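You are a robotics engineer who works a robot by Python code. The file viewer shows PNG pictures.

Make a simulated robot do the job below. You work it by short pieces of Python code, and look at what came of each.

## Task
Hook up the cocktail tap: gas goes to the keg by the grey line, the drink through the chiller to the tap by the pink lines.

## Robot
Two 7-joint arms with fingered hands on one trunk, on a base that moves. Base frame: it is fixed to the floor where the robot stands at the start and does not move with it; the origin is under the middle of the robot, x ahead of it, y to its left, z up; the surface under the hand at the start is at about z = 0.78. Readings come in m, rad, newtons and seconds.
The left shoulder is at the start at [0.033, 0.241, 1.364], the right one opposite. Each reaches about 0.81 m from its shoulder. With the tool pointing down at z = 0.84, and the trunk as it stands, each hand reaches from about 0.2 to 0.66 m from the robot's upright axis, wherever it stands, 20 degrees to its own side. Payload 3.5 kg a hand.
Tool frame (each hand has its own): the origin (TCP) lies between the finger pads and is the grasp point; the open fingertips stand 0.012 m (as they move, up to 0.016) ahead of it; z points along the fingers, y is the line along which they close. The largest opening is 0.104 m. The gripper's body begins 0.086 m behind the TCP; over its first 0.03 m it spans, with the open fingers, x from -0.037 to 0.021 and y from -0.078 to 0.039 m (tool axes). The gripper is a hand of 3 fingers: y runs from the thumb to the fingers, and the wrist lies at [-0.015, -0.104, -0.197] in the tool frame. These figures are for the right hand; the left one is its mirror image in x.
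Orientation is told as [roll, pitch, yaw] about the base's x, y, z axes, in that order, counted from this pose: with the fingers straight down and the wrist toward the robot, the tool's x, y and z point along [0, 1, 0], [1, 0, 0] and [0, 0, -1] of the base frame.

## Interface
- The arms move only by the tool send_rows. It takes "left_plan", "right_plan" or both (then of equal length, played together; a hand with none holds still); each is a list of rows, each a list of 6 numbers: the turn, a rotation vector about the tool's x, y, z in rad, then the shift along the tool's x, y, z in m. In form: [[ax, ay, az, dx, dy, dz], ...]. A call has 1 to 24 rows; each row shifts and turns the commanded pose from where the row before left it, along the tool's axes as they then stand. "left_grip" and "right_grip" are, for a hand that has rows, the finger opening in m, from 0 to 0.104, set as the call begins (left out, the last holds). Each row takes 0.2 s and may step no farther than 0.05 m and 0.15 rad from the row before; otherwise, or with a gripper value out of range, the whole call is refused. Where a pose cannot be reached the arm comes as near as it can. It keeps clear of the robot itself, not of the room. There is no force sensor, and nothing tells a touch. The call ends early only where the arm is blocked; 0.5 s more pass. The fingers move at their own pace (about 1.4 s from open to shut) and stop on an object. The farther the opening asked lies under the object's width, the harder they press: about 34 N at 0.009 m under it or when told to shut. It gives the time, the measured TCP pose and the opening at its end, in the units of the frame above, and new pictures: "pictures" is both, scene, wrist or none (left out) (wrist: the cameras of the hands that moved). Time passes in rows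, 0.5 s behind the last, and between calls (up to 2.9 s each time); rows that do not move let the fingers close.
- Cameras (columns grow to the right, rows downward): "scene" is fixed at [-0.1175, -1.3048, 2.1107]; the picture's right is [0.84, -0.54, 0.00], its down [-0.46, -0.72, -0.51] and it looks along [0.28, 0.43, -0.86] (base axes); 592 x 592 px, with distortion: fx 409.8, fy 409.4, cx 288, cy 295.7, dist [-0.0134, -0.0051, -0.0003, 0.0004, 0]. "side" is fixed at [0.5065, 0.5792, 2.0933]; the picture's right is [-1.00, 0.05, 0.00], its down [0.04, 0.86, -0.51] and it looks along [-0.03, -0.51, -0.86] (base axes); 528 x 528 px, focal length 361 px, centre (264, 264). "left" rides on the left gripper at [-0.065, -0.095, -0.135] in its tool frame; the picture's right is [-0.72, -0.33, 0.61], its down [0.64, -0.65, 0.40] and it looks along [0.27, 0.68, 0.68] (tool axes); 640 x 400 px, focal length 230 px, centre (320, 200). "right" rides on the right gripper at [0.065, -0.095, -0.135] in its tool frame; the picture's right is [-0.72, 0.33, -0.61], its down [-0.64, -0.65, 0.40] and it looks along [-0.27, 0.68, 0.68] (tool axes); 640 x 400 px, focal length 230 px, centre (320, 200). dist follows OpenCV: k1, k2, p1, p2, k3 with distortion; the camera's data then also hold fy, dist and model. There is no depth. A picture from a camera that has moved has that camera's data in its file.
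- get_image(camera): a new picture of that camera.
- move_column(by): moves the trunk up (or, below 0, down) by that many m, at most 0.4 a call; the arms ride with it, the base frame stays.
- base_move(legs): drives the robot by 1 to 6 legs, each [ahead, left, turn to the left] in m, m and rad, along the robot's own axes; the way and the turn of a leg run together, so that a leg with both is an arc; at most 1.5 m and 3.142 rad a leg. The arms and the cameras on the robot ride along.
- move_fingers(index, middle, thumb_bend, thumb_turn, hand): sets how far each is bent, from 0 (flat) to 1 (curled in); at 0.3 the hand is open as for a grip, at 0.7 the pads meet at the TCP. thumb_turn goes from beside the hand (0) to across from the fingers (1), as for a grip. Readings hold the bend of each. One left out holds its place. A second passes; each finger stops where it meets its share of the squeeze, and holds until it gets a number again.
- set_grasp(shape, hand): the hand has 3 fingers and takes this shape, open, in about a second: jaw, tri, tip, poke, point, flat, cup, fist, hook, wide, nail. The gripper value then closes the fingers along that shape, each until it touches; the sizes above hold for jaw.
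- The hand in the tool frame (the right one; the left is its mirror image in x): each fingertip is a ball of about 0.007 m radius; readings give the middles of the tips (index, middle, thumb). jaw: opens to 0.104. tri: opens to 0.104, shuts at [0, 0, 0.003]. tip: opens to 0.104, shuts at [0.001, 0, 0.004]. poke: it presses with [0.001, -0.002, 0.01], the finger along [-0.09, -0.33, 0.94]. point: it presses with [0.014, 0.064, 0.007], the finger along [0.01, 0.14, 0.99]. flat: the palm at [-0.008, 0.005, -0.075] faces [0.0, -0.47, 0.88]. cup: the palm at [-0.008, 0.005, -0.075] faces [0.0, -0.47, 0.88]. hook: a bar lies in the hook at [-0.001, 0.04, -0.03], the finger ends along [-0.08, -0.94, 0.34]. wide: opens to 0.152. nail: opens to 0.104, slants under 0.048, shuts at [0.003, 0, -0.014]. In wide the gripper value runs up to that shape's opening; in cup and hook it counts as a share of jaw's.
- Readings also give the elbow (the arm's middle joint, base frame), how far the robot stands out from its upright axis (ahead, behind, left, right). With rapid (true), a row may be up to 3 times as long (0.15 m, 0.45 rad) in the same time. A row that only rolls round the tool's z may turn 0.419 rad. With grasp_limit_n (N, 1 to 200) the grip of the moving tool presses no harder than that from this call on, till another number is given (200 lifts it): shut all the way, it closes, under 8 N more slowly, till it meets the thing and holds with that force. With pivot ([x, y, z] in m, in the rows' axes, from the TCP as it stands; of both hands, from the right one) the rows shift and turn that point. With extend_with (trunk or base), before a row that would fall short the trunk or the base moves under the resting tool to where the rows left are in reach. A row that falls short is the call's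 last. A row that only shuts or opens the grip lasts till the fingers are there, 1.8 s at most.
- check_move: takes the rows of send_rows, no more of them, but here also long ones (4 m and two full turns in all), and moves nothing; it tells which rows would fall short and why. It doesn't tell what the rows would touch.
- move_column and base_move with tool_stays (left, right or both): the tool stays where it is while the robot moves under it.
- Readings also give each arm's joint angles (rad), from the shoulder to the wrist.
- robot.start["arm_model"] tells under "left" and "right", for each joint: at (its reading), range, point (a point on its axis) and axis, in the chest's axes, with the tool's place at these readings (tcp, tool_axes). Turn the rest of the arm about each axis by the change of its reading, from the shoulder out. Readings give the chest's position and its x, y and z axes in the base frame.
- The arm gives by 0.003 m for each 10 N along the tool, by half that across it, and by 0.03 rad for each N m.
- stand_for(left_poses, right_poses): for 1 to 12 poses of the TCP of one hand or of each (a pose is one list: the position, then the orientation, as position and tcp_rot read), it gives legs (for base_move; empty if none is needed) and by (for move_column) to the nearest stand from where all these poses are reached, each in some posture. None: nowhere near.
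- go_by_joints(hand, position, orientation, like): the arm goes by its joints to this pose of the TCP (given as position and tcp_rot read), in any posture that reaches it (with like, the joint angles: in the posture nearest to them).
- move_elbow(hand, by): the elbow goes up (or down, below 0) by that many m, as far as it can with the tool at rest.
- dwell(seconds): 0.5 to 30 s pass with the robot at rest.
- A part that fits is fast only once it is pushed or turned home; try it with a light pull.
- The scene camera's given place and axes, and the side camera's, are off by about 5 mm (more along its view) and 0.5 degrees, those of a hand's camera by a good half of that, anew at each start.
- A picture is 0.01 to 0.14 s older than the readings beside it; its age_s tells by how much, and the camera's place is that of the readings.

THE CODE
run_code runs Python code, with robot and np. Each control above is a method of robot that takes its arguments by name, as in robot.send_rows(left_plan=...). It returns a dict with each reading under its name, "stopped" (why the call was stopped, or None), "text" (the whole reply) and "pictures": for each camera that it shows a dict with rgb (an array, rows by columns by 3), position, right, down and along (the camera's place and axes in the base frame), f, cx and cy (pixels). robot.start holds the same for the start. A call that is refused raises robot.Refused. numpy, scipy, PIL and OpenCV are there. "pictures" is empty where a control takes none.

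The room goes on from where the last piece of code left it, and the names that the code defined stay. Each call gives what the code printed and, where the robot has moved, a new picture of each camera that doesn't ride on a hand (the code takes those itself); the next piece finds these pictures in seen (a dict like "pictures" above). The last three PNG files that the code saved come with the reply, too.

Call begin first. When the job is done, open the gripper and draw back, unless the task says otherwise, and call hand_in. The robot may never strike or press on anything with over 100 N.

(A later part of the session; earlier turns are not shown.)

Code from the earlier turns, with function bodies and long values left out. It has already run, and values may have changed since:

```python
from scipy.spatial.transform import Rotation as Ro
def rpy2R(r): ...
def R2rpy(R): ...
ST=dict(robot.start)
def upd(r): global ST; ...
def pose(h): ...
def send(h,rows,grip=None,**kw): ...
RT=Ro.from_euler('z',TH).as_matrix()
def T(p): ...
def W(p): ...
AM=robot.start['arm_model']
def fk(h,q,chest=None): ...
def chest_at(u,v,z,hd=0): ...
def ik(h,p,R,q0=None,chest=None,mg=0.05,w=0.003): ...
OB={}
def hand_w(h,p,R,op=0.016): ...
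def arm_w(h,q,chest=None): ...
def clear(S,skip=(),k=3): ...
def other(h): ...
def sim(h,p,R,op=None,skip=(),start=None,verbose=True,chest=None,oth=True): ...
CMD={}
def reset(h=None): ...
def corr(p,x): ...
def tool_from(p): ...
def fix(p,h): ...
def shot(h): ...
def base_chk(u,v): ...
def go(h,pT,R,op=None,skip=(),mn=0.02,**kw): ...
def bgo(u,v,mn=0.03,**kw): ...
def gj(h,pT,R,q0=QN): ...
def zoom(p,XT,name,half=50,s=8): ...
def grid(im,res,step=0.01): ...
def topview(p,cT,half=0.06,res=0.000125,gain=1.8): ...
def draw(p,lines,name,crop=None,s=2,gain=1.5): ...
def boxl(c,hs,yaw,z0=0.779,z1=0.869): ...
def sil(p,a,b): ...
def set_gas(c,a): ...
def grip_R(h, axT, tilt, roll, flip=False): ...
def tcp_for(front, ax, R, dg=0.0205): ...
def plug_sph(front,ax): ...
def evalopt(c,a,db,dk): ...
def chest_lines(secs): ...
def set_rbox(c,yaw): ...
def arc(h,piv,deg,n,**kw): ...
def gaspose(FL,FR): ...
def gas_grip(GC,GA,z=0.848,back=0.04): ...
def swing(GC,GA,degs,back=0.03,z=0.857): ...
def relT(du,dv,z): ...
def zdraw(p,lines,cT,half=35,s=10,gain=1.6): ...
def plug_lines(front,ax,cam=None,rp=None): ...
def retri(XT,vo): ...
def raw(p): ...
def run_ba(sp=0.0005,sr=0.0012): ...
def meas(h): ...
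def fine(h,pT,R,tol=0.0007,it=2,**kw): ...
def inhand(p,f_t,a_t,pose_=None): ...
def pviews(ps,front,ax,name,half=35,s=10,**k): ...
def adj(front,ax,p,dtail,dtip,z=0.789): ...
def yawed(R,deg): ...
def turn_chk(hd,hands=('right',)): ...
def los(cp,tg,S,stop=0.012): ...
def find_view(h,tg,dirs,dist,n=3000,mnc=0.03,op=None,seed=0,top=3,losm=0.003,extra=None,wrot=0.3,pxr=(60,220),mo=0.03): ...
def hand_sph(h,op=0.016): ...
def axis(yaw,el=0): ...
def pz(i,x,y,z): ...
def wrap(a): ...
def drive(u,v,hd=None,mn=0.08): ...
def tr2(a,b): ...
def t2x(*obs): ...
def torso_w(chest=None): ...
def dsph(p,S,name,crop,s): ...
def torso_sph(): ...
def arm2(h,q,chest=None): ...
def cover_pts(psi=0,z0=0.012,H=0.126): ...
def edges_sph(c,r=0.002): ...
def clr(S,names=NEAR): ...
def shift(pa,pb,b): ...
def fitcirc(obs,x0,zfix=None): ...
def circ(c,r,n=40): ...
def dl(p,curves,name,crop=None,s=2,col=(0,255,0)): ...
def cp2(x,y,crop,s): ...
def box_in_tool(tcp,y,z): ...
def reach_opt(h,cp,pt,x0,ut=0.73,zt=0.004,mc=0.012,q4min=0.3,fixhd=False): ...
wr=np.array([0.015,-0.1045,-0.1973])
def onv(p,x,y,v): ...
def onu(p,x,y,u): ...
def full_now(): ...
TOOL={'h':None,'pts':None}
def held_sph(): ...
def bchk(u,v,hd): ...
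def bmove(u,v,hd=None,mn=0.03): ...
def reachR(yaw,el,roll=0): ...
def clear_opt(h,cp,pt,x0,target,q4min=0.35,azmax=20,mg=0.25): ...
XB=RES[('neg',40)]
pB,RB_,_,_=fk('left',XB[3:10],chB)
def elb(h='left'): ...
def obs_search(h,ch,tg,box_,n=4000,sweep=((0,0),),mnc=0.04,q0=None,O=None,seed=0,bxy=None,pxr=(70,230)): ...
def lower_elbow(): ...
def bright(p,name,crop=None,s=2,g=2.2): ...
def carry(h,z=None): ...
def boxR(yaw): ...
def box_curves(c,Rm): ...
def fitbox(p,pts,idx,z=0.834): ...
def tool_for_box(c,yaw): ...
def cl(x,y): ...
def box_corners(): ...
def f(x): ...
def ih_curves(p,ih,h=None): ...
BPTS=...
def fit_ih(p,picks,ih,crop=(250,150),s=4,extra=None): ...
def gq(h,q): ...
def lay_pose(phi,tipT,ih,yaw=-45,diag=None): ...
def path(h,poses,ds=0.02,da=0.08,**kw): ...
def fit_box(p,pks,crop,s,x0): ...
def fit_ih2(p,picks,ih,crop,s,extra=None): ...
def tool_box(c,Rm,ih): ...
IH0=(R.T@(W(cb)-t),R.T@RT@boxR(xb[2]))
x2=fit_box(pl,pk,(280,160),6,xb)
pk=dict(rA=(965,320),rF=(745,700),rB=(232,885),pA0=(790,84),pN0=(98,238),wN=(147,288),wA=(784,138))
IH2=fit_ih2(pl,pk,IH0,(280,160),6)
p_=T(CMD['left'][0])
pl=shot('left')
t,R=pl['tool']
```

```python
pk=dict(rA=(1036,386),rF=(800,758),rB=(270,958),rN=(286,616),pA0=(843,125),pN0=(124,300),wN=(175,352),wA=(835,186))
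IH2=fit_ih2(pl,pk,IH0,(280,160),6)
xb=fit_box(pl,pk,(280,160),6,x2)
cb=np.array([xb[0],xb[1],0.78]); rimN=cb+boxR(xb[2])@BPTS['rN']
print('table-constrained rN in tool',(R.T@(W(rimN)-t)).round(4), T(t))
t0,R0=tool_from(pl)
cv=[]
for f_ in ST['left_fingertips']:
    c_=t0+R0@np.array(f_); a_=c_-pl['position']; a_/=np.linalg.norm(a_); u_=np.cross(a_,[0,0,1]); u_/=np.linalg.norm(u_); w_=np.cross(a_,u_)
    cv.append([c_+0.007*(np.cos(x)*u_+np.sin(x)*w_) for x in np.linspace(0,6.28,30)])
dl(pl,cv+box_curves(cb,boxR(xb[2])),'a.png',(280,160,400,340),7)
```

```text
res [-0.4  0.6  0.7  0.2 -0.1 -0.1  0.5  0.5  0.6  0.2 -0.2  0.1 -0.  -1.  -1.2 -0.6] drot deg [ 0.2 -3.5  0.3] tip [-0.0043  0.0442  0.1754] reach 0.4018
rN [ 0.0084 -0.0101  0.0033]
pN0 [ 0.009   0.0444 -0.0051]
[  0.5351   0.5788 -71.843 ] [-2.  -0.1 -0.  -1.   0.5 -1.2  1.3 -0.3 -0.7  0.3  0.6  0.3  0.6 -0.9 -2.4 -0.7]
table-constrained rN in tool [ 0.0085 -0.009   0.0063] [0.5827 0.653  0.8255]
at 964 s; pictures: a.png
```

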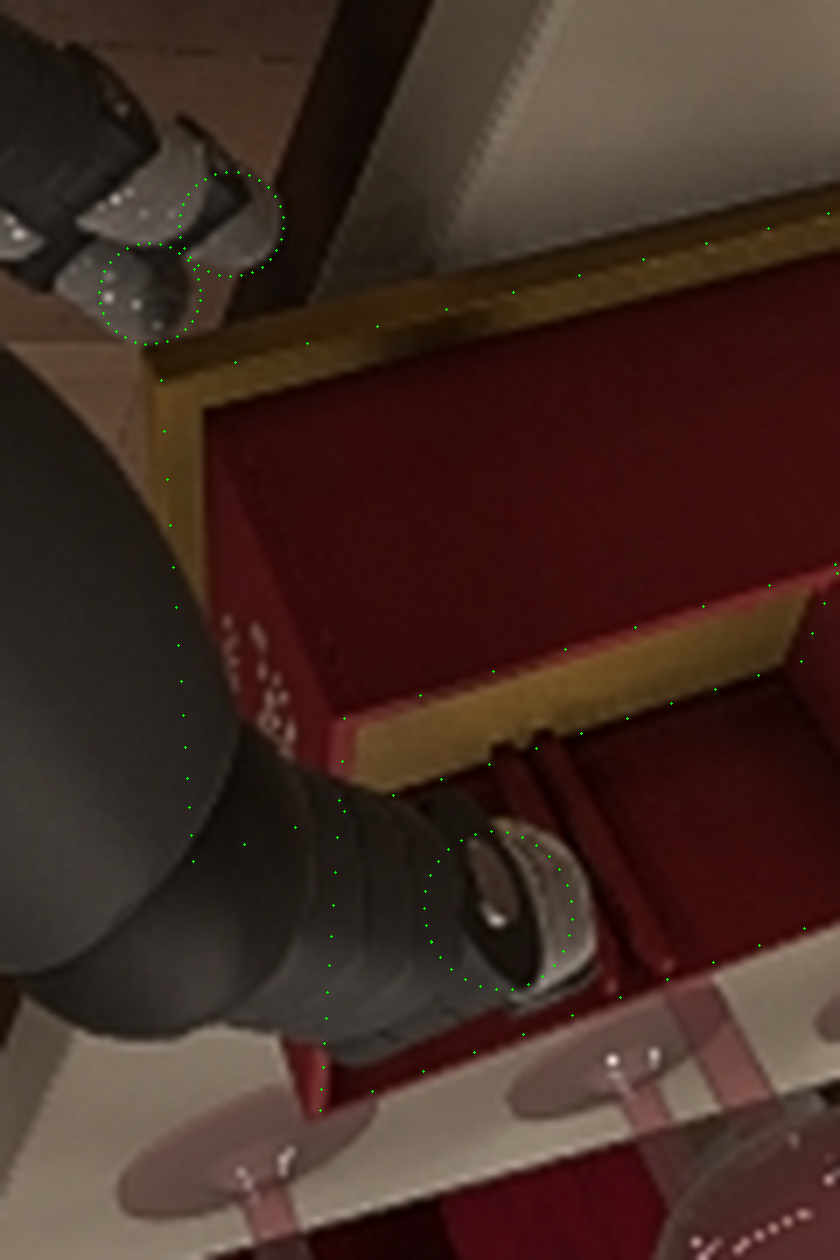

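```python
t,R=pl['tool']
rN_w=t+R@(IH2[0]+IH2[1]@BPTS['rN']); cb_w=t+R@IH2[0]
az=np.radians(xb[2]+135); dN=np.array([np.cos(az),np.sin(az),0])
zt=-dN; yt=np.array([0,0,-1.]); xt=np.cross(yt,zt); RL2=RT@np.array([xt,yt,zt]).T
tgt=np.array([0.001,-0.005,-0.0038])
pg=T(rN_w-RL2@tgt); print(pg)
CMD['left']=[t.copy(),R.copy(),1]
path('left',[(pg,RL2)],0.004,0.03)
Rb_w=R@IH2[1]
for i in range(3):
    upd(robot.dwell(seconds=0.5)); pl=shot('left'); t,R=pl['tool']; e=R.T@(rN_w-t); print(e.round(4),ST['left_fingertips'])
    d_=e-tgt
    if np.linalg.norm(d_)>0.0013 and i<2: send('left',[[0,0,0,*(d_*0.7)]])
    else: break
IH3=(R.T@(cb_w-t),R.T@Rb_w)
dl(pl,ih_curves(pl,IH3),'a.png',(280,160,470,340),6)
```

```text
[0.5729 0.6508 0.8305]
left T [0.5729 0.6521 0.8308] err mm [-0.   1.3  0.3] rot [-1006.  1264.   680.] q [-0.199, 0.756, 0.066, 1.384, 1.778, -0.628, 1.85]
[ 0.0012 -0.0045 -0.0015] [[-0.0054, 0.0622, 0.0009], [0.0099, 0.0622, 0.0041], [0.0006, -0.0364, 0.0034]]
[ 0.0015 -0.0066 -0.0027] [[-0.0055, 0.0623, 0.0021], [0.0099, 0.0622, 0.0041], [0.0006, -0.0364, 0.0034]]
[ 0.0017 -0.005  -0.0019] [[-0.0055, 0.0623, 0.0021], [0.0099, 0.0622, 0.0041], [0.0006, -0.0364, 0.0034]]
at 968 s; pictures: scene, side, a.png
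```

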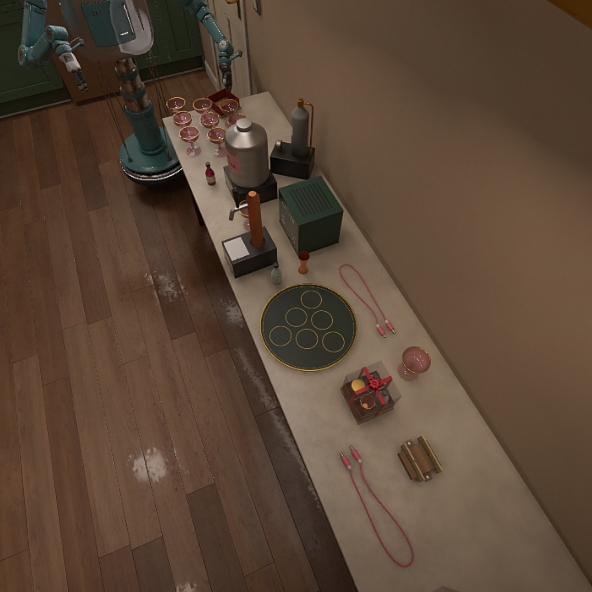

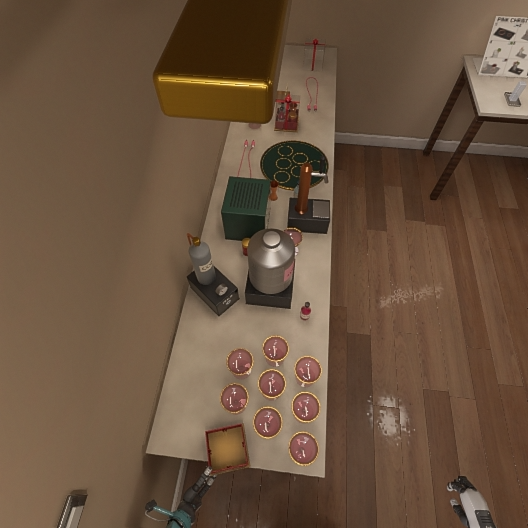

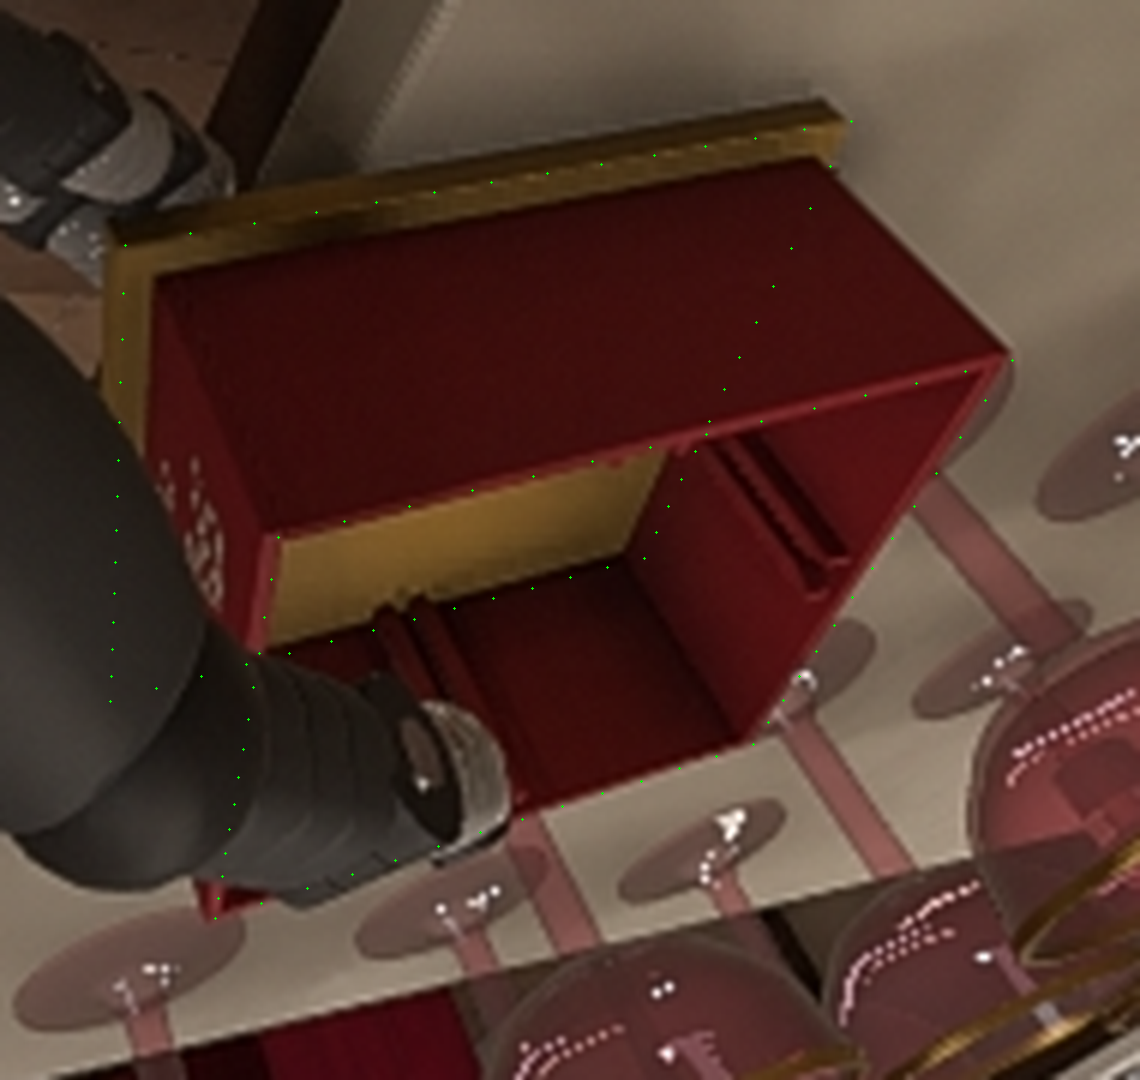

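```python
pk=dict(rA=(1008,352),rF=(744,738),rB=(210,918),rN=(264,534),pA0=(824,98),pN0=(108,219),wN=(156,279),wA=(816,158))
IH3=fit_ih2(pl,pk,IH0,(280,160),6)
print(ST['left_tcp_rot'], pose('left')[1].round(3), fk('left',ST['left_joint angles'])[1].round(3))
```

```text
res [-0.3  0.7  0.9  0.4 -0.1 -0.3  0.6  0.6  0.6  0.3 -0.3  0.3  0.  -1.3 -1.4 -0.8] drot deg [-0.   0.6  0.8] tip [0.0016 0.0506 0.1672] reach 0.3964
rN [ 0.0025 -0.0043 -0.0052]
pN0 [ 0.0019  0.0501 -0.0138]
[2.413, 1.565, -2.935] [[-0.522 -0.59   0.616]
 [ 0.385 -0.807 -0.447]
 [ 0.761  0.004  0.648]] [[-0.806 -0.004 -0.591]
 [ 0.591 -0.001 -0.806]
 [ 0.003 -1.     0.004]]
at 968 s; pictures: none, as the robot has not moved
```

```python
def pose(h):
    r_=ST[h+'_tcp_rot']
    if abs(r_[1])>1.3: return np.array(ST[h+'_position']),fk(h,ST[h+'_joint angles'])[1]
    return np.array(ST[h+'_position']),rpy2R(r_)
send('left',[[0,0,0,0.0013,0,-0.0012]],grasp_limit_n=28)
r=upd(robot.move_fingers(hand='left',thumb_bend=0.85,index=0.37,middle=0.37)); print(ST['left_fingertips'],ST['left_bend'])
for i in range(2):
    upd(robot.dwell(seconds=0.5)); print(ST['left_fingertips'],ST['left_bend'])
pl=shot('left'); t,R=pl['tool']
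dl(pl,ih_curves(pl,IH3),'a.png',(280,160,470,340),6)
```

```text
[[-0.0082, 0.0594, 0.0024], [0.0128, 0.0405, 0.0032], [-0.011, 0.0321, -0.0207]] [0.31, 0.45, 0.96, 0.77]
[[-0.0071, 0.057, 0.0029], [0.0114, 0.0403, 0.0027], [-0.0102, 0.0203, -0.0118]] [0.33, 0.45, 0.99, 0.78]
[[-0.0074, 0.0558, 0.0039], [0.0118, 0.0412, 0.0038], [-0.0128, 0.0105, -0.0064]] [0.34, 0.44, 0.8, 0.93]
at 971 s; pictures: scene, side, a.png
```

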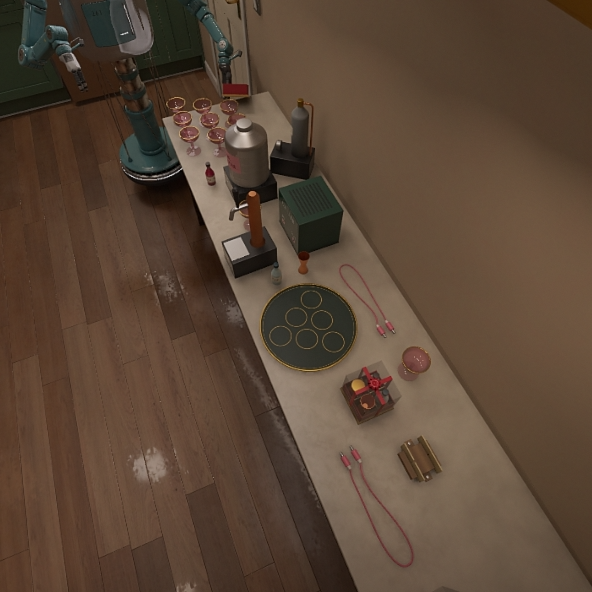

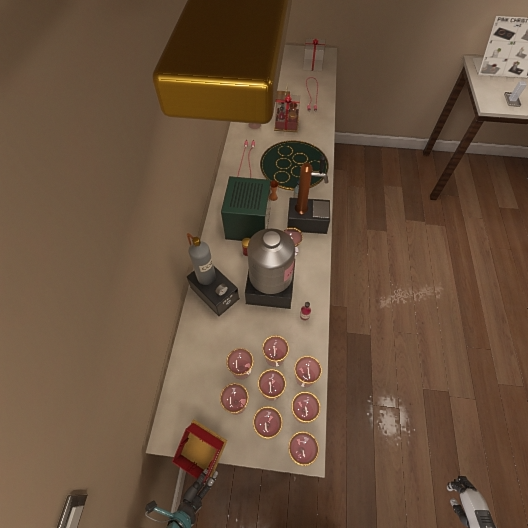

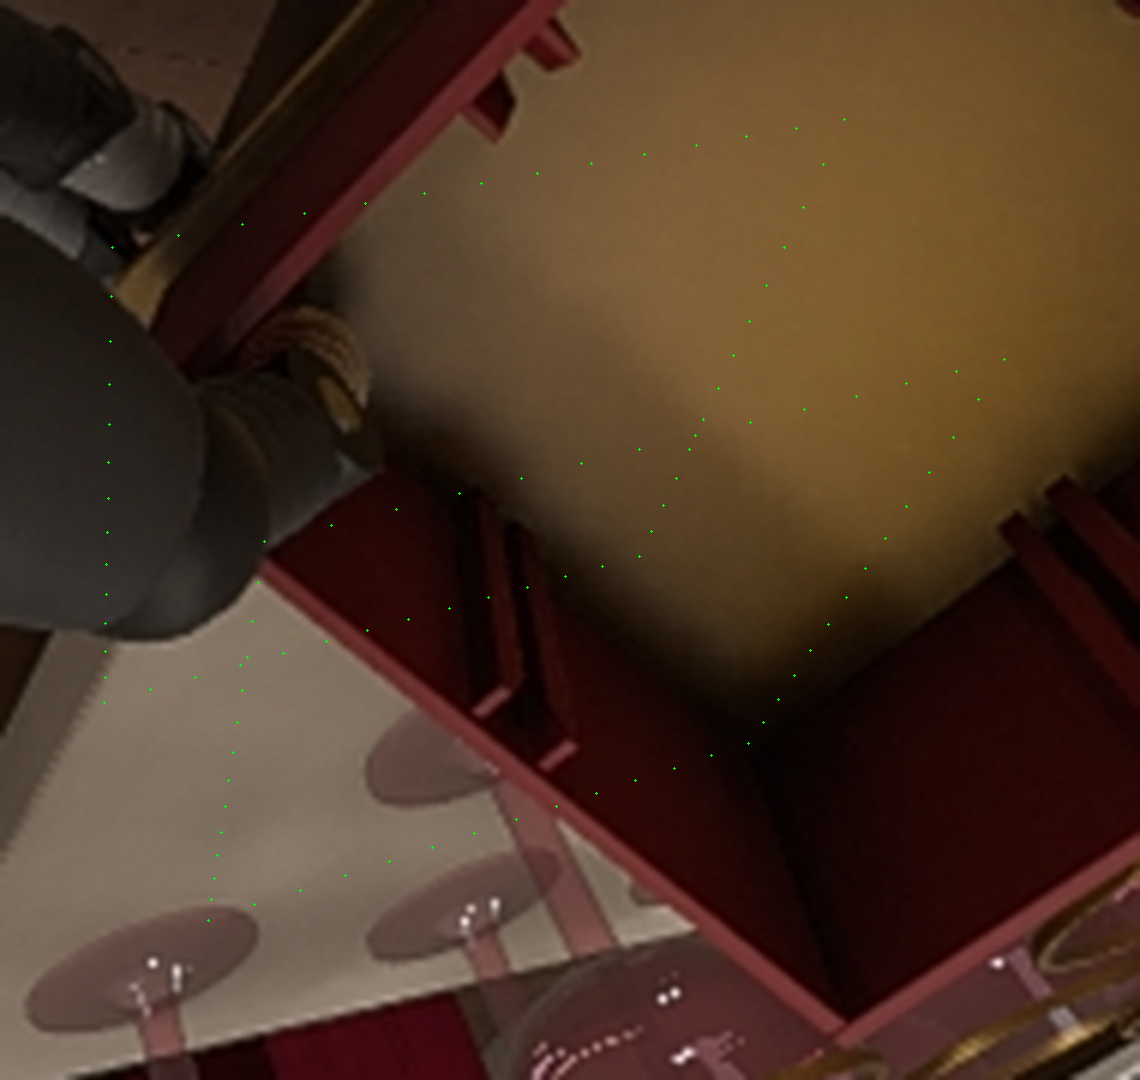

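```python
pl=shot('left'); t,R=pl['tool']; print(ST['left_fingertips'],ST['left_bend'])
dl(pl,[],'a.png',(260,40,640,400),3)
```

```text
[[-0.0074, 0.0558, 0.0039], [0.0118, 0.0412, 0.0038], [-0.0128, 0.0105, -0.0064]] [0.34, 0.44, 0.8, 0.93]
at 971 s; pictures: a.png
```

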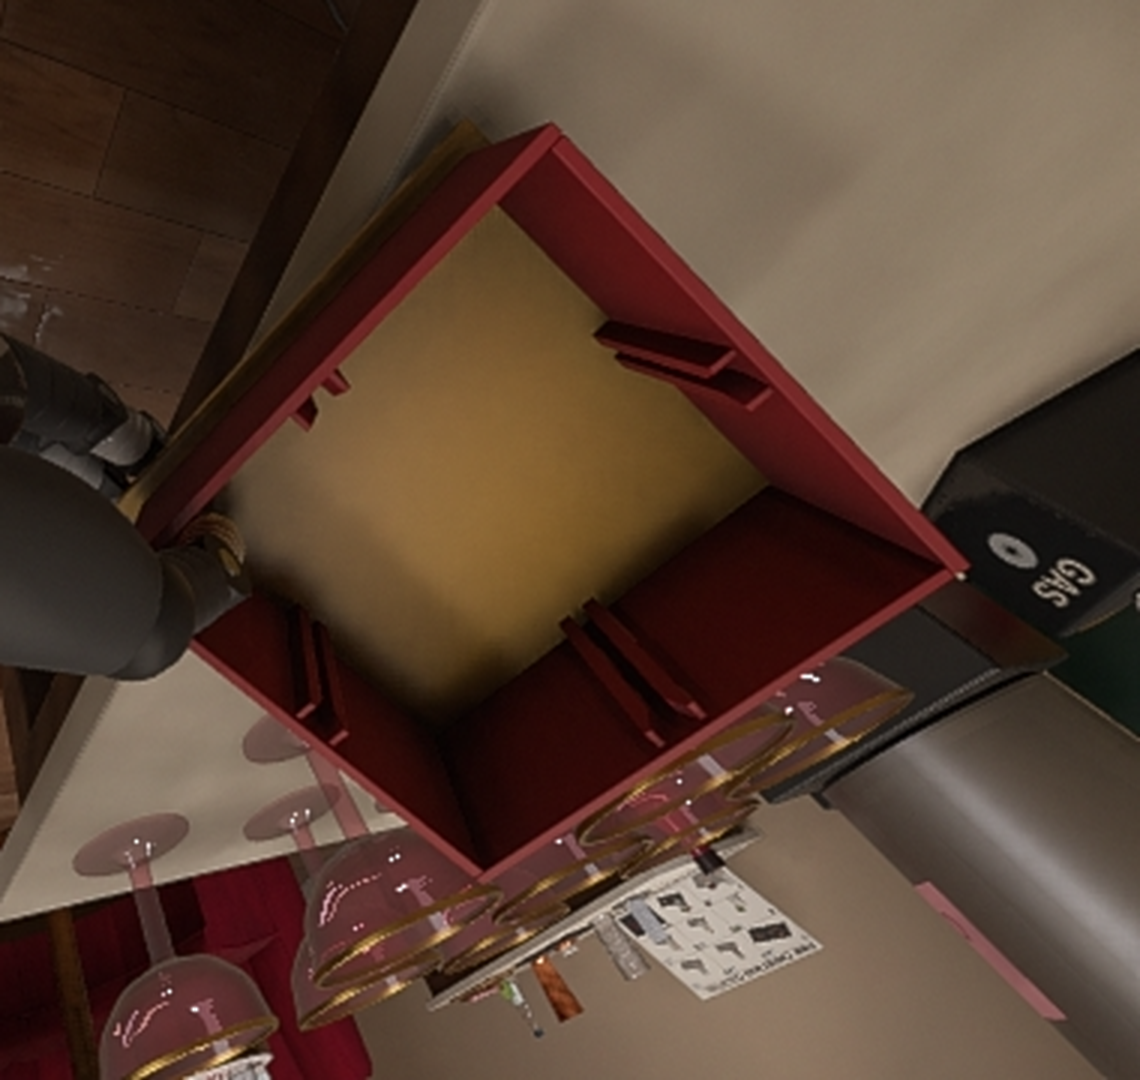

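```python
pk=dict(rA=(552,122),rF=(970,568),rB=(482,880),pA0=(464,119),fF=(769,484))
IH1=fit_ih2(pl,pk,IH0,(260,40),3)
print(np.array([T(t+R@(IH1[0]+IH1[1]@c_)) for c_ in box_corners()]), T(t+R@IH1[0]), T(t))
for f_ in ST['left_fingertips']: print((IH1[1].T@(np.array(f_)-IH1[0])).round(4))
Rb_now=RT.T@R@IH1[1]; print(Ro.from_matrix(Rb_now).as_euler('xyz',degrees=True))
```

```text
res [ 0.   0.1  0.4 -0.1 -0.3  0.   0.2  0.2 -0.3 -0.3] drot deg [ 34.1 -48.4 -12.9] tip [-0.1339 -0.0256  0.0835] reach 0.3275
rN [ 0.0002 -0.0015 -0.0355]
pN0 [ 0.0045  0.0463 -0.0083]
[[0.6953 0.6421 0.8301]
 [0.5872 0.6842 0.8327]
 [0.5542 0.5955 0.8997]
 [0.6622 0.5533 0.8971]
 [0.6902 0.6155 0.7821]
 [0.571  0.662  0.7849]
 [0.5345 0.5641 0.8588]
 [0.6538 0.5176 0.856 ]] [0.6124 0.5898 0.8204] [0.5715 0.6524 0.8312]
[-0.0531  0.0585 -0.0153]
[-0.0725  0.0518 -0.0025]
[-0.0475  0.0402  0.0274]
[-35.2843   1.2676 -21.315 ]
at 971 s; pictures: none, as the robot has not moved
```

```python
t,R=pl['tool']; N_now=T(t+R@(IH1[0]+IH1[1]@BPTS['pN0']))
Rb_f=boxR(-23); N_f=N_now.copy(); N_f[2]=0.783; N_f[1]+=0.002
rv=Ro.from_matrix(Rb_f@Rb_now.T).as_rotvec(); print(np.degrees(rv),N_now,N_f)
poses=[]; q=np.array(ST['left_joint angles'])
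for a in np.linspace(0,1,9)[1:]:
    Rm=Ro.from_rotvec(rv*a).as_matrix()@Rb_now; Nn=N_now+(N_f-N_now)*a
    c=Nn-Rm@BPTS['pN0']; pT,Rt=tool_box(c,Rm,IH1); poses.append((pT,Rt))
    q,e=ik('left',W(pT),Rt,q,mg=0.005)
    cs=box_corners()@Rm.T+c
    S=edges_sph(cs,0.002); S[:,:3]=S[:,:3]@RT.T
    print(round(a,2),pT,'%.4f'%e,q.round(2),clear(np.vstack([hand_w('left',W(pT),Rt,0.077),arm_w('left',q)]),k=2),clear(S,k=2),cs[4:,2].round(3),[(pT+RT.T@Rt@f_).round(3) for f_ in ST['left_fingertips'][:2]])
print(c)
```

```text
[ 32.2161 -14.4444  -2.0216] [0.571  0.662  0.7849] [0.571 0.664 0.783]
0.12 [0.57   0.6495 0.8302] 0.0000 [-0.18  0.83 -0.01  1.43  1.66 -0.61  2.04] [(0.0157, 'table'), (0.0431, 'apron')] [(0.0003, 'table'), (0.0258, 'apron')] [0.782 0.785 0.85  0.848] [array([0.576, 0.647, 0.774]), array([0.559, 0.654, 0.789])]
0.25 [0.5685 0.6465 0.8288] 0.0000 [-0.15  0.88 -0.07  1.46  1.55 -0.62  2.21] [(0.0158, 'table'), (0.0428, 'apron')] [(0.0005, 'table'), (0.0259, 'apron')] [0.783 0.784 0.841 0.84 ] [array([0.577, 0.648, 0.773]), array([0.559, 0.654, 0.788])]
0.38 [0.5671 0.6437 0.8273] 0.0000 [-0.11  0.92 -0.12  1.48  1.43 -0.66  2.36] [(0.0161, 'table'), (0.0425, 'apron')] [(0.0007, 'table'), (0.026, 'apron')] [0.783 0.784 0.832 0.831] [array([0.577, 0.649, 0.772]), array([0.559, 0.655, 0.787])]
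0.5 [0.5656 0.641  0.8255] 0.0000 [-0.06  0.94 -0.16  1.5   1.34 -0.73  2.48] [(0.0165, 'table'), (0.0423, 'apron')] [(0.0008, 'table'), (0.0261, 'apron')] [0.783 0.784 0.823 0.822] [array([0.577, 0.65 , 0.771]), array([0.559, 0.655, 0.785])]
0.62 [0.5643 0.6385 0.8234] 0.0000 [ 0.01  0.95 -0.21  1.5   1.27 -0.81  2.57] [(0.017, 'table'), (0.0423, 'apron')] [(0.0009, 'table'), (0.0261, 'apron')] [0.783 0.784 0.813 0.812] [array([0.578, 0.651, 0.77 ]), array([0.558, 0.655, 0.784])]
0.75 [0.5629 0.636  0.8211] 0.0000 [ 0.08  0.95 -0.26  1.49  1.21 -0.9   2.64] [(0.0176, 'table'), (0.0423, 'apron')] [(0.001, 'table'), (0.026, 'apron')] [0.783 0.783 0.803 0.803] [array([0.578, 0.652, 0.769]), array([0.558, 0.655, 0.783])]
0.88 [0.5617 0.6337 0.8185] 0.0000 [ 0.15  0.95 -0.31  1.48  1.16 -1.    2.69] [(0.0182, 'table'), (0.0424, 'apron')] [(0.001, 'table'), (0.026, 'apron')] [0.783 0.783 0.793 0.793] [array([0.578, 0.653, 0.768]), array([0.558, 0.656, 0.782])]
1.0 [0.5604 0.6316 0.8158] 0.0000 [ 0.23  0.93 -0.35  1.45  1.11 -1.09  2.72] [(0.0189, 'table'), (0.0426, 'apron')] [(0.001, 'table'), (0.024, 'apron')] [0.783 0.783 0.783 0.783] [array([0.579, 0.655, 0.768]), array([0.558, 0.656, 0.78 ])]
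[0.6049 0.5801 0.783 ]
at 971 s; pictures: none, as the robot has not moved
```

```python
CMD['left']=[t.copy(),R.copy(),1]
path('left',poses,0.01,0.08)
pl=shot('left'); print(ST['left_fingertips'],ST['left_bend'])
dl(pl,ih_curves(pl,IH1),'a.png',(260,40,640,400),3)
```

```text
left T [0.5604 0.632  0.815 ] err mm [-0.   0.4 -0.8] rot [-1186.   806.  1002.] q [0.241, 0.956, -0.394, 1.454, 1.14, -1.066, 2.737]
[[-0.0074, 0.0558, 0.0039], [0.0118, 0.0412, 0.0038], [-0.011, 0.0107, -0.0065]] [0.34, 0.44, 0.8, 0.97]
at 973 s; pictures: scene, side, a.png
```

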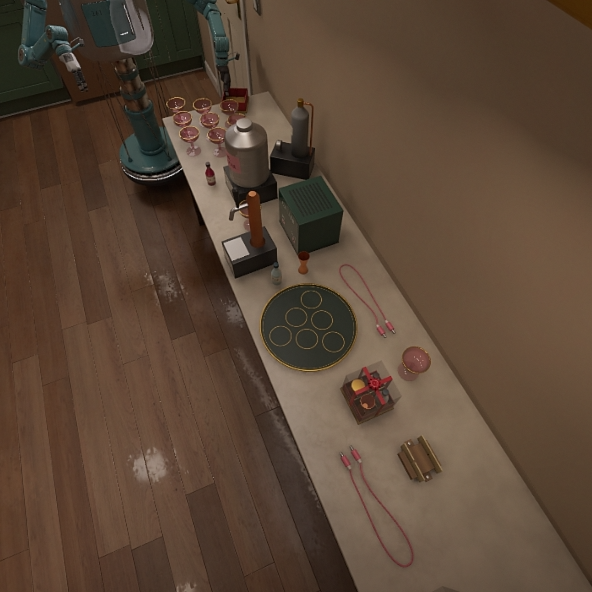

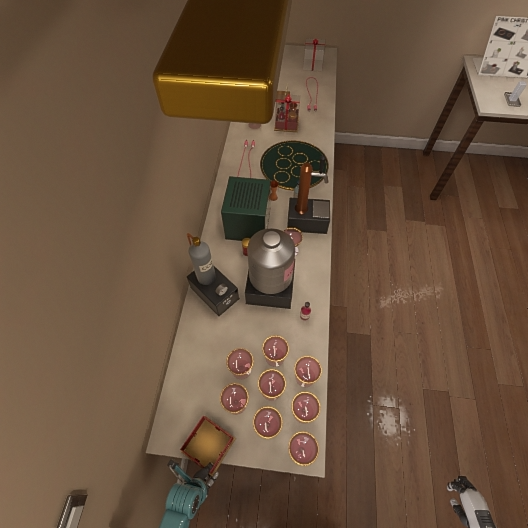

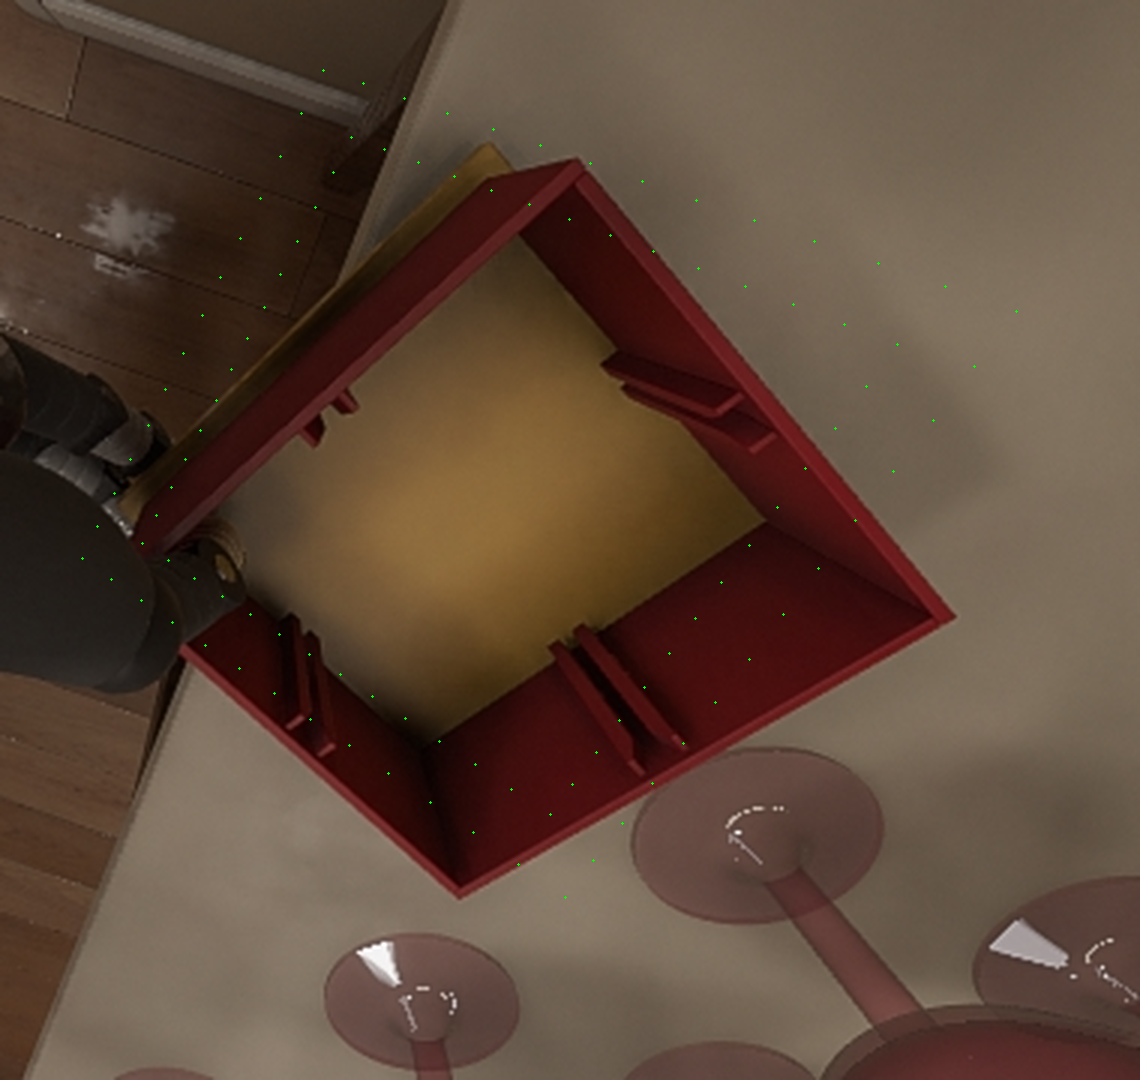

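```python
print(ST['left_tcp_rot'], R2rpy(fk('left',ST['left_joint angles'])[1]), R2rpy(tool_from(pl)[1]))
print(ST['text'][:400])
```

```text
[0.076, 0.954, 0.98] [ 0.52   -0.3484 -0.0503] [ 0.5244 -0.3497 -0.0525]
time: 972.8
left_position: [0.6582, 0.5294, 0.815]
left_tcp_rot: [0.076, 0.954, 0.98]
left_opening: 0.0304
left_shape: fingers
left_bend: [0.34, 0.44, 0.8, 0.97]
left_fingertips: [[-0.0074, 0.0558, 0.0039], [0.0118, 0.0412, 0.0038], [-0.011, 0.0107, -0.0065]]
left_joint angles: [0.241, 0.956, -0.394, 1.454, 1.14, -1.066, 2.737]
left_elbow: [0.7726, 0.8755, 1.0945]
right_position: [0.035, 0.633, 1.
at 973 s; pictures: none, as the robot has not moved
```

```python
R0=np.array([[0,1,0],[1,0,0],[0,0,-1.]]).T
def pose(h): return np.array(ST[h+'_position']),rpy2R(ST[h+'_tcp_rot'])
print(R2rpy(fk('left',ST['left_joint angles'])[1]))
pl=shot('left'); t,R=pl['tool']
pk=dict(rA=(578,157),rF=(956,617),rB=(459,898),pA0=(487,141),fF=(766,521))
IH2=fit_ih2(pl,pk,IH1,(260,40),3)
print(np.array([T(t+R@(IH2[0]+IH2[1]@c_)) for c_ in box_corners()]), T(t+R@IH2[0]), T(t))
for f_ in ST['left_fingertips']: print((IH2[1].T@(np.array(f_)-IH2[0])).round(4))
print(Ro.from_matrix(RT.T@R@IH2[1]).as_euler('xyz',degrees=True))
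```

```text
[0.0741 0.9572 0.978 ]
res [-0.1 -0.1  0.9  0.4 -0.1 -0.5  0.   0.5 -0.9 -0.4] drot deg [0.  2.3 2.2] tip [-0.1272 -0.0309  0.0894] reach 0.3284
rN [ 0.0009 -0.0017 -0.035 ]
pN0 [ 0.0044  0.0463 -0.008 ]
[[0.6774 0.605  0.8376]
 [0.5733 0.656  0.837 ]
 [0.5223 0.5518 0.8375]
 [0.6265 0.5009 0.8381]
 [0.6856 0.6075 0.7831]
 [0.5707 0.6637 0.7825]
 [0.5144 0.5488 0.783 ]
 [0.6294 0.4925 0.7836]] [0.6    0.5781 0.783 ] [0.5604 0.6316 0.8155]
[-0.053   0.0595 -0.0152]
[-0.0718  0.0517 -0.0023]
[-0.0479  0.0417  0.0274]
[ -0.2312  -0.2984 -26.0762]
at 973 s; pictures: none, as the robot has not moved
```

```python
r=upd(robot.move_fingers(hand='left',thumb_bend=0.45,thumb_turn=1.0,index=0.25,middle=0.28)); print(ST['left_fingertips'],ST['left_bend'])
upd(robot.dwell(seconds=0.5)); print(ST['left_fingertips'],ST['left_bend'])
TOOL['pts']=None
pl=shot('left'); dl(pl,ih_curves(pl,IH2),'a.png',(260,40,640,400),3)
print(XB, pB, RB_.round(2))
```

```text
[[-0.0071, 0.066, -0.0011], [0.0119, 0.063, 0.0028], [-0.0003, -0.0415, 0.0027]] [0.26, 0.28, 0.44, 0.98]
[[-0.0068, 0.0656, -0.0001], [0.0119, 0.063, 0.0028], [-0.0004, -0.0409, 0.003]] [0.26, 0.28, 0.51, 0.98]
[ 0.4682  0.9672 -1.8171  0.6281  0.0227  0.351   0.4551 -0.103  -0.2954 -2.652   0.0288] [0.7638 0.3147 0.1495] [[-0.94 -0.27  0.19]
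 [-0.31  0.55 -0.78]
 [ 0.11 -0.79 -0.6 ]]
at 975 s; pictures: scene, side, a.png
```

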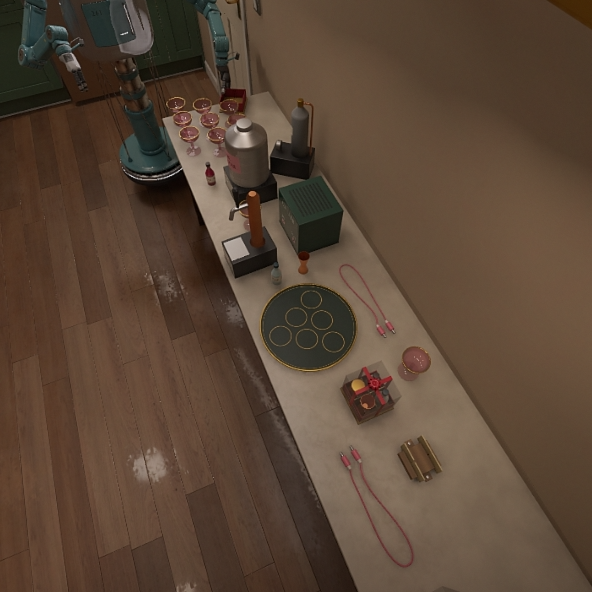

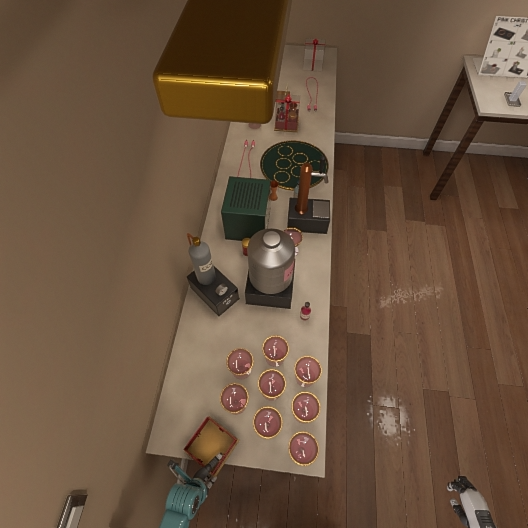

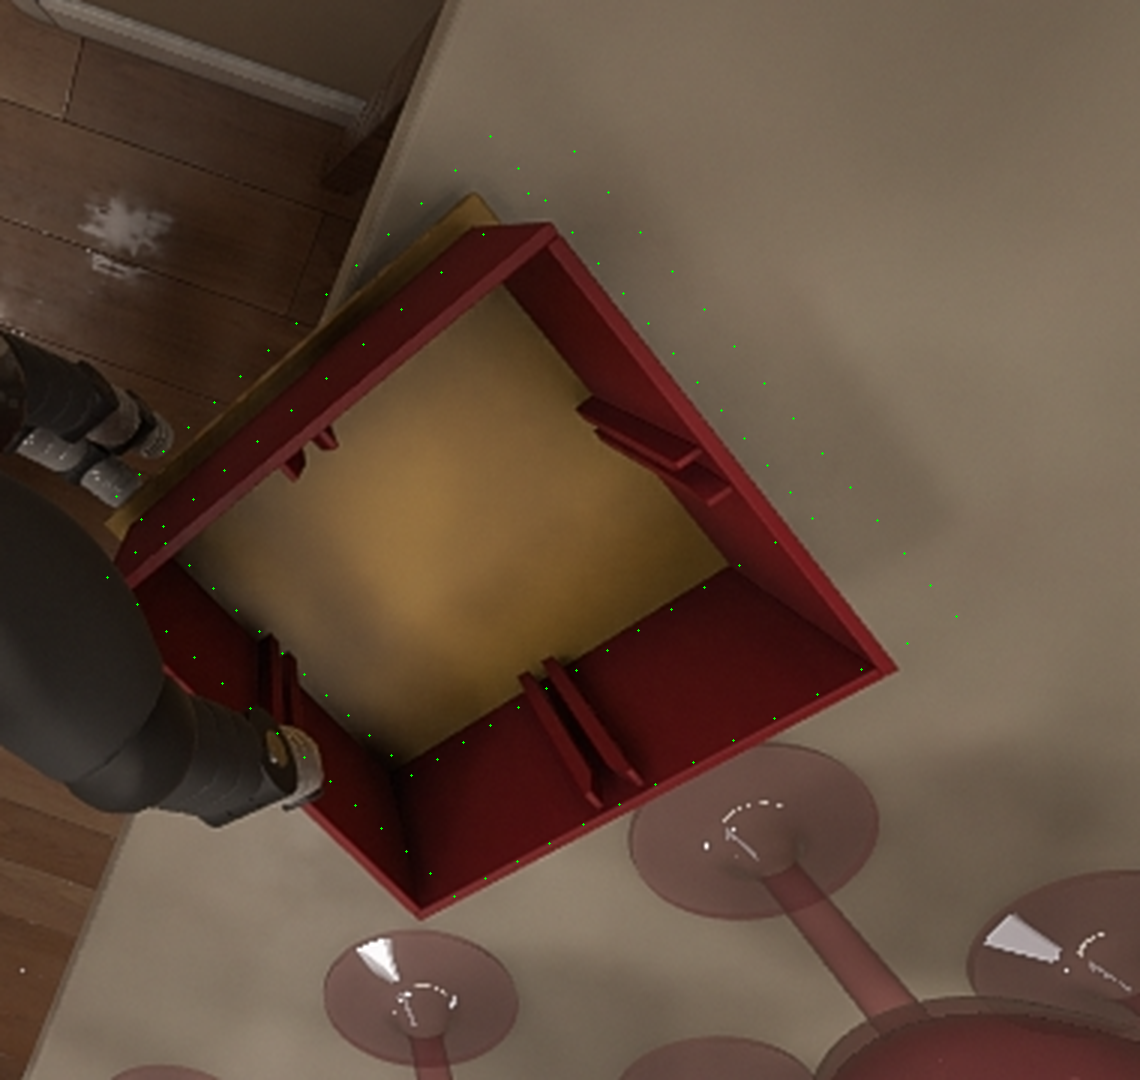

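```python
t,R=pl['tool']
pk=dict(rA=(551,222),rF=(898,668),rB=(420,918),pA0=(473,194),pN0=(105,524),fF=(729,566))
IH2=fit_ih2(pl,pk,IH2,(260,40),3); TOOL['pts']=None
cbw=T(t+R@IH2[0]); yawb=Ro.from_matrix(RT.T@R@IH2[1]).as_euler('xyz',degrees=True); print(cbw,yawb)
def ih_nom(yo,inset=0.006):
    # box diagonal N->F along tool z, box up = -y
    dz=np.array([0,0,1.]); up=np.array([0,-1.,0]); s_=np.cross(up,dz)
    bx=(dz+s_)/2**.5; by=np.cross(up,bx); Rm=np.array([bx,by,up]).T
    o=np.array([0.001,yo,0.003-inset+0.082]); return o,Rm
for yo in (0.0273,0.04,0.05):
    ih=ih_nom(yo); cp_=box_corners()@ih[1].T+ih[0]; tip=ih[0]+ih[1]@BPTS['pF0']; print(yo,tip,np.linalg.norm(tip-wr))
    for q7 in (-2.65,2.7):
        x0=XB.copy(); 
        if q7>0: x0[3:10]=[0.63,0.02,0.35,0.46,0.6,-0.3,2.7]
        clear_opt('left',cp_,tip,x0,np.array([0.73,0.347,0.012]),q4min=0.3,mg=0.2)
```

```text
res [-0.   0.9  0.6  0.7  0.7  1.4 -1.1 -0.4  1.2 -2.7 -1.5 -1.1] drot deg [-0.2  1.8  0.6] tip [-0.1141 -0.0326  0.096 ] reach 0.3285
rN [ 0.0096 -0.0024 -0.0325]
pN0 [ 0.0135  0.0457 -0.0057]
[0.588  0.5791 0.7824] [ -0.208    0.1141 -28.0199]
0.0273 [0.001  0.0273 0.1695] 0.39002124625757484
[0.467 0.968] -104.0 [ 0.63  0.03  0.35  0.45 -0.13 -0.38 -2.8 ] clr 0.0293 [0.73  0.347 0.012] -0.0 el [0.6539 0.6553 0.5998] tcp [0.6981 0.4526 0.1436] y [-0.22  0.62 -0.76] z [ 0.23 -0.72 -0.65] x [-0.95 -0.32  0.02]
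[0.402 0.929] -94.0 [ 0.67 -0.04  0.66  0.5  -0.44 -0.44  2.8 ] clr 0.0227 [0.73  0.347 0.012] -0.0 el [0.6288 0.6485 0.6012] tcp [0.7187 0.4478 0.1505] y [ 0.2   0.7  -0.69] z [ 0.04 -0.71 -0.71] x [-0.98  0.11 -0.17]
0.04 [0.001  0.04   0.1695] 0.394494084280502
[0.462 0.976] -104.0 [ 0.64  0.02  0.35  0.46 -0.21 -0.37 -2.73] clr 0.0361 [0.73  0.347 0.012] 0.0 el [0.6478 0.6611 0.6004] tcp [0.6968 0.4485 0.1496] y [-0.21  0.59 -0.78] z [ 0.25 -0.74 -0.63] x [-0.95 -0.33  0.01]
[0.387 0.928] -93.0 [ 0.67 -0.06  0.78  0.43 -0.19 -0.27  2.8 ] clr 0.0259 [0.73  0.347 0.012] -0.0 el [0.6183 0.6539 0.6008] tcp [0.7022 0.4546 0.1461] y [-0.12  0.59 -0.8 ] z [ 0.2  -0.77 -0.6 ] x [-0.97 -0.23 -0.02]
0.05 [0.001  0.05   0.1695] 0.3982657184999882
[0.461 0.986] -105.0 [ 0.64  0.03  0.33  0.47 -0.26 -0.37 -2.64] clr 0.0416 [0.73  0.347 0.012] -0.0 el [0.6437 0.6655 0.601 ] tcp [0.6953 0.4453 0.1547] y [-0.2   0.57 -0.79] z [ 0.27 -0.75 -0.61] x [-0.94 -0.34 -0.  ]
[0.374 0.927] -91.0 [ 0.67 -0.06  0.76  0.44 -0.23 -0.24  2.8 ] clr 0.0312 [0.73  0.347 0.012] -0.0 el [0.6108 0.659  0.601 ] tcp [0.7012 0.4524 0.1509] y [-0.08  0.58 -0.81] z [ 0.2  -0.79 -0.58] x [-0.98 -0.21 -0.05]
at 975 s; pictures: none, as the robot has not moved
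```

```python
print([(T(t+R@np.array(f_))).round(3) for f_ in ST['left_fingertips']])
xb=np.array([cbw[0],cbw[1],yawb[2]]); cb=np.array([xb[0],xb[1],0.782])
az=np.radians(xb[2]+135); dN=np.array([np.cos(az),np.sin(az),0]); rimN=cb+boxR(xb[2])@BPTS['rN']
zt=-dN; yt=np.array([0,0,-1.]); xt=np.cross(yt,zt); RL2=RT@np.array([xt,yt,zt]).T
OB['rbox']=('b',np.array([xb[0],xb[1],0.807]),np.array([0.064,0.064,0.0275]),np.radians(xb[2]))
reset('left'); p_=T(t)+np.array([-0.005,0.055,0.0])
E,c,po,q=sim('left',W(p_),R,op=0.1,skip=('rbox',))
pre=rimN+dN*0.04; pre[2]=0.8093
E,c,po,q=sim('left',W(pre),RL2,op=0.08,start=(W(p_),R,q))
path('left',[(p_,R)],0.012,0.05)
upd(robot.set_grasp(shape='jaw',hand='left')); print(ST['left_fingertips'], clear(full_now()))
```

```text
[array([0.582, 0.663, 0.762]), array([0.564, 0.668, 0.763]), array([0.55 , 0.608, 0.847])]
sim left ikerr 0.0000 [(0.052, 'h:table'), (0.0725, 'h:apron'), (0.0841, 'a:dhandle'), (0.1091, 'a:dframe')] other 0.351 q [-0.02  1.08 -0.32  1.66  1.15 -0.95  2.84]
sim left ikerr 0.0001 [(0.0161, 'h:rbox'), (0.0577, 'h:table'), (0.0778, 'h:apron'), (0.0815, 'a:dhandle')] other 0.351 q [-0.29 -0.02  0.37  1.78  0.23 -0.51  3.  ]
left T [0.5561 0.6852 0.8169] err mm [ 0.8 -1.1  1.1] rot [-1.  1.  1.] q [-0.023, 1.08, -0.307, 1.662, 1.154, -0.953, 2.84]
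[[-0.0057, 0.0577, 0.003], [0.0116, 0.0584, 0.004], [-0.0001, -0.059, 0.0015]] [(0.0212, 'rbox'), (0.0765, 'dhandle'), (0.0776, 'table')]
at 977 s; pictures: scene, side
```

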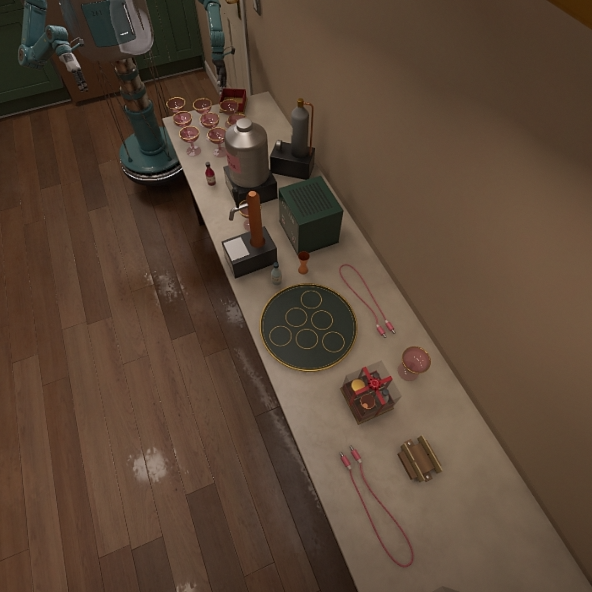

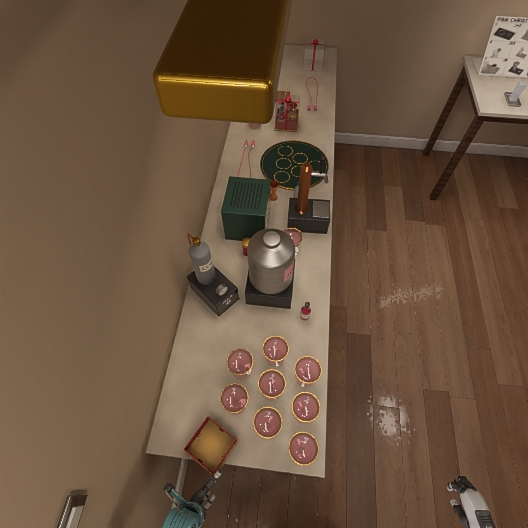

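```python
pgT=rimN-dN*0.003; pgT[2]=0.8093
rng=np.array(AM['left']['range']); print(rng.round(2))
res=[]
for hd in (-104,-112,-120):
  for bu in (0.2,0.27,0.34):
    for bv in (1.1,1.18,1.25):
      for cz in (1.15,1.27):
        ch=chest_at(bu,bv,cz,hd)
        q,e=ik('left',W(pgT),RL2,np.array([0.0,0.1,0.2,1.5,0,-0.5,-2.7]),ch,mg=0.1)
        if e<0.002:
            m=np.minimum(q-rng[:,0],rng[:,1]-q).min()
            c=clear(np.vstack([arm2('left',q,ch),torso_w(ch)]),k=1)[0]
            res.append((round(m,2),hd,bu,bv,cz,q.round(2),c))
for r_ in sorted(res,key=lambda r:-r[0])[:12]: print(r_)
```

```text
[[-1.15  2.97]
 [-0.4   2.57]
 [-2.57  2.57]
 [ 0.03  2.51]
 [-2.86  2.86]
 [-2.01  2.01]
 [-3.    3.  ]]
(np.float64(0.38), -120, 0.27, 1.25, 1.27, array([-0.14,  0.  ,  0.53,  1.67, -0.29, -0.61, -2.63]), (0.1049, 'rbox'))
(np.float64(0.35), -112, 0.27, 1.25, 1.27, array([-0.03,  0.  ,  0.4 ,  1.59, -0.34, -0.62, -2.65]), (0.1049, 'rbox'))
(np.float64(0.35), -120, 0.2, 1.25, 1.27, array([-0.23,  0.17,  0.58,  1.6 , -0.08, -0.55, -2.65]), (0.1049, 'rbox'))
(np.float64(0.34), -120, 0.2, 1.18, 1.27, array([-0.41,  0.03,  0.6 ,  1.78, -0.08, -0.5 , -2.66]), (0.1049, 'rbox'))
(np.float64(0.33), -104, 0.27, 1.25, 1.27, array([ 0.08, -0.02,  0.28,  1.49, -0.39, -0.61, -2.67]), (0.1049, 'rbox'))
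(np.float64(0.32), -112, 0.2, 1.25, 1.27, array([-0.1 ,  0.17,  0.43,  1.55, -0.13, -0.58, -2.68]), (0.1049, 'rbox'))
(np.float64(0.32), -120, 0.2, 1.25, 1.15, array([-0.32,  0.23,  0.68,  2.08,  0.11, -0.92, -2.68]), (0.1049, 'rbox'))
(np.float64(0.32), -120, 0.27, 1.25, 1.15, array([-0.2 ,  0.09,  0.55,  2.16, -0.1 , -1.02, -2.68]), (0.1049, 'rbox'))
(np.float64(0.32), -120, 0.34, 1.25, 1.15, array([-0.09, -0.07,  0.41,  2.18, -0.33, -1.06, -2.68]), (0.1049, 'rbox'))
(np.float64(0.31), -112, 0.2, 1.18, 1.27, array([-0.3 ,  0.07,  0.47,  1.74, -0.12, -0.55, -2.7 ]), (0.1049, 'rbox'))
(np.float64(0.29), -104, 0.2, 1.25, 1.27, array([ 0.04,  0.16,  0.3 ,  1.46, -0.18, -0.58, -2.72]), (0.1049, 'rbox'))
(np.float64(0.29), -104, 0.27, 1.18, 1.27, array([-0.14, -0.11,  0.29,  1.72, -0.37, -0.59, -2.71]), (0.1049, 'rbox'))
at 977 s; pictures: none, as the robot has not moved
```

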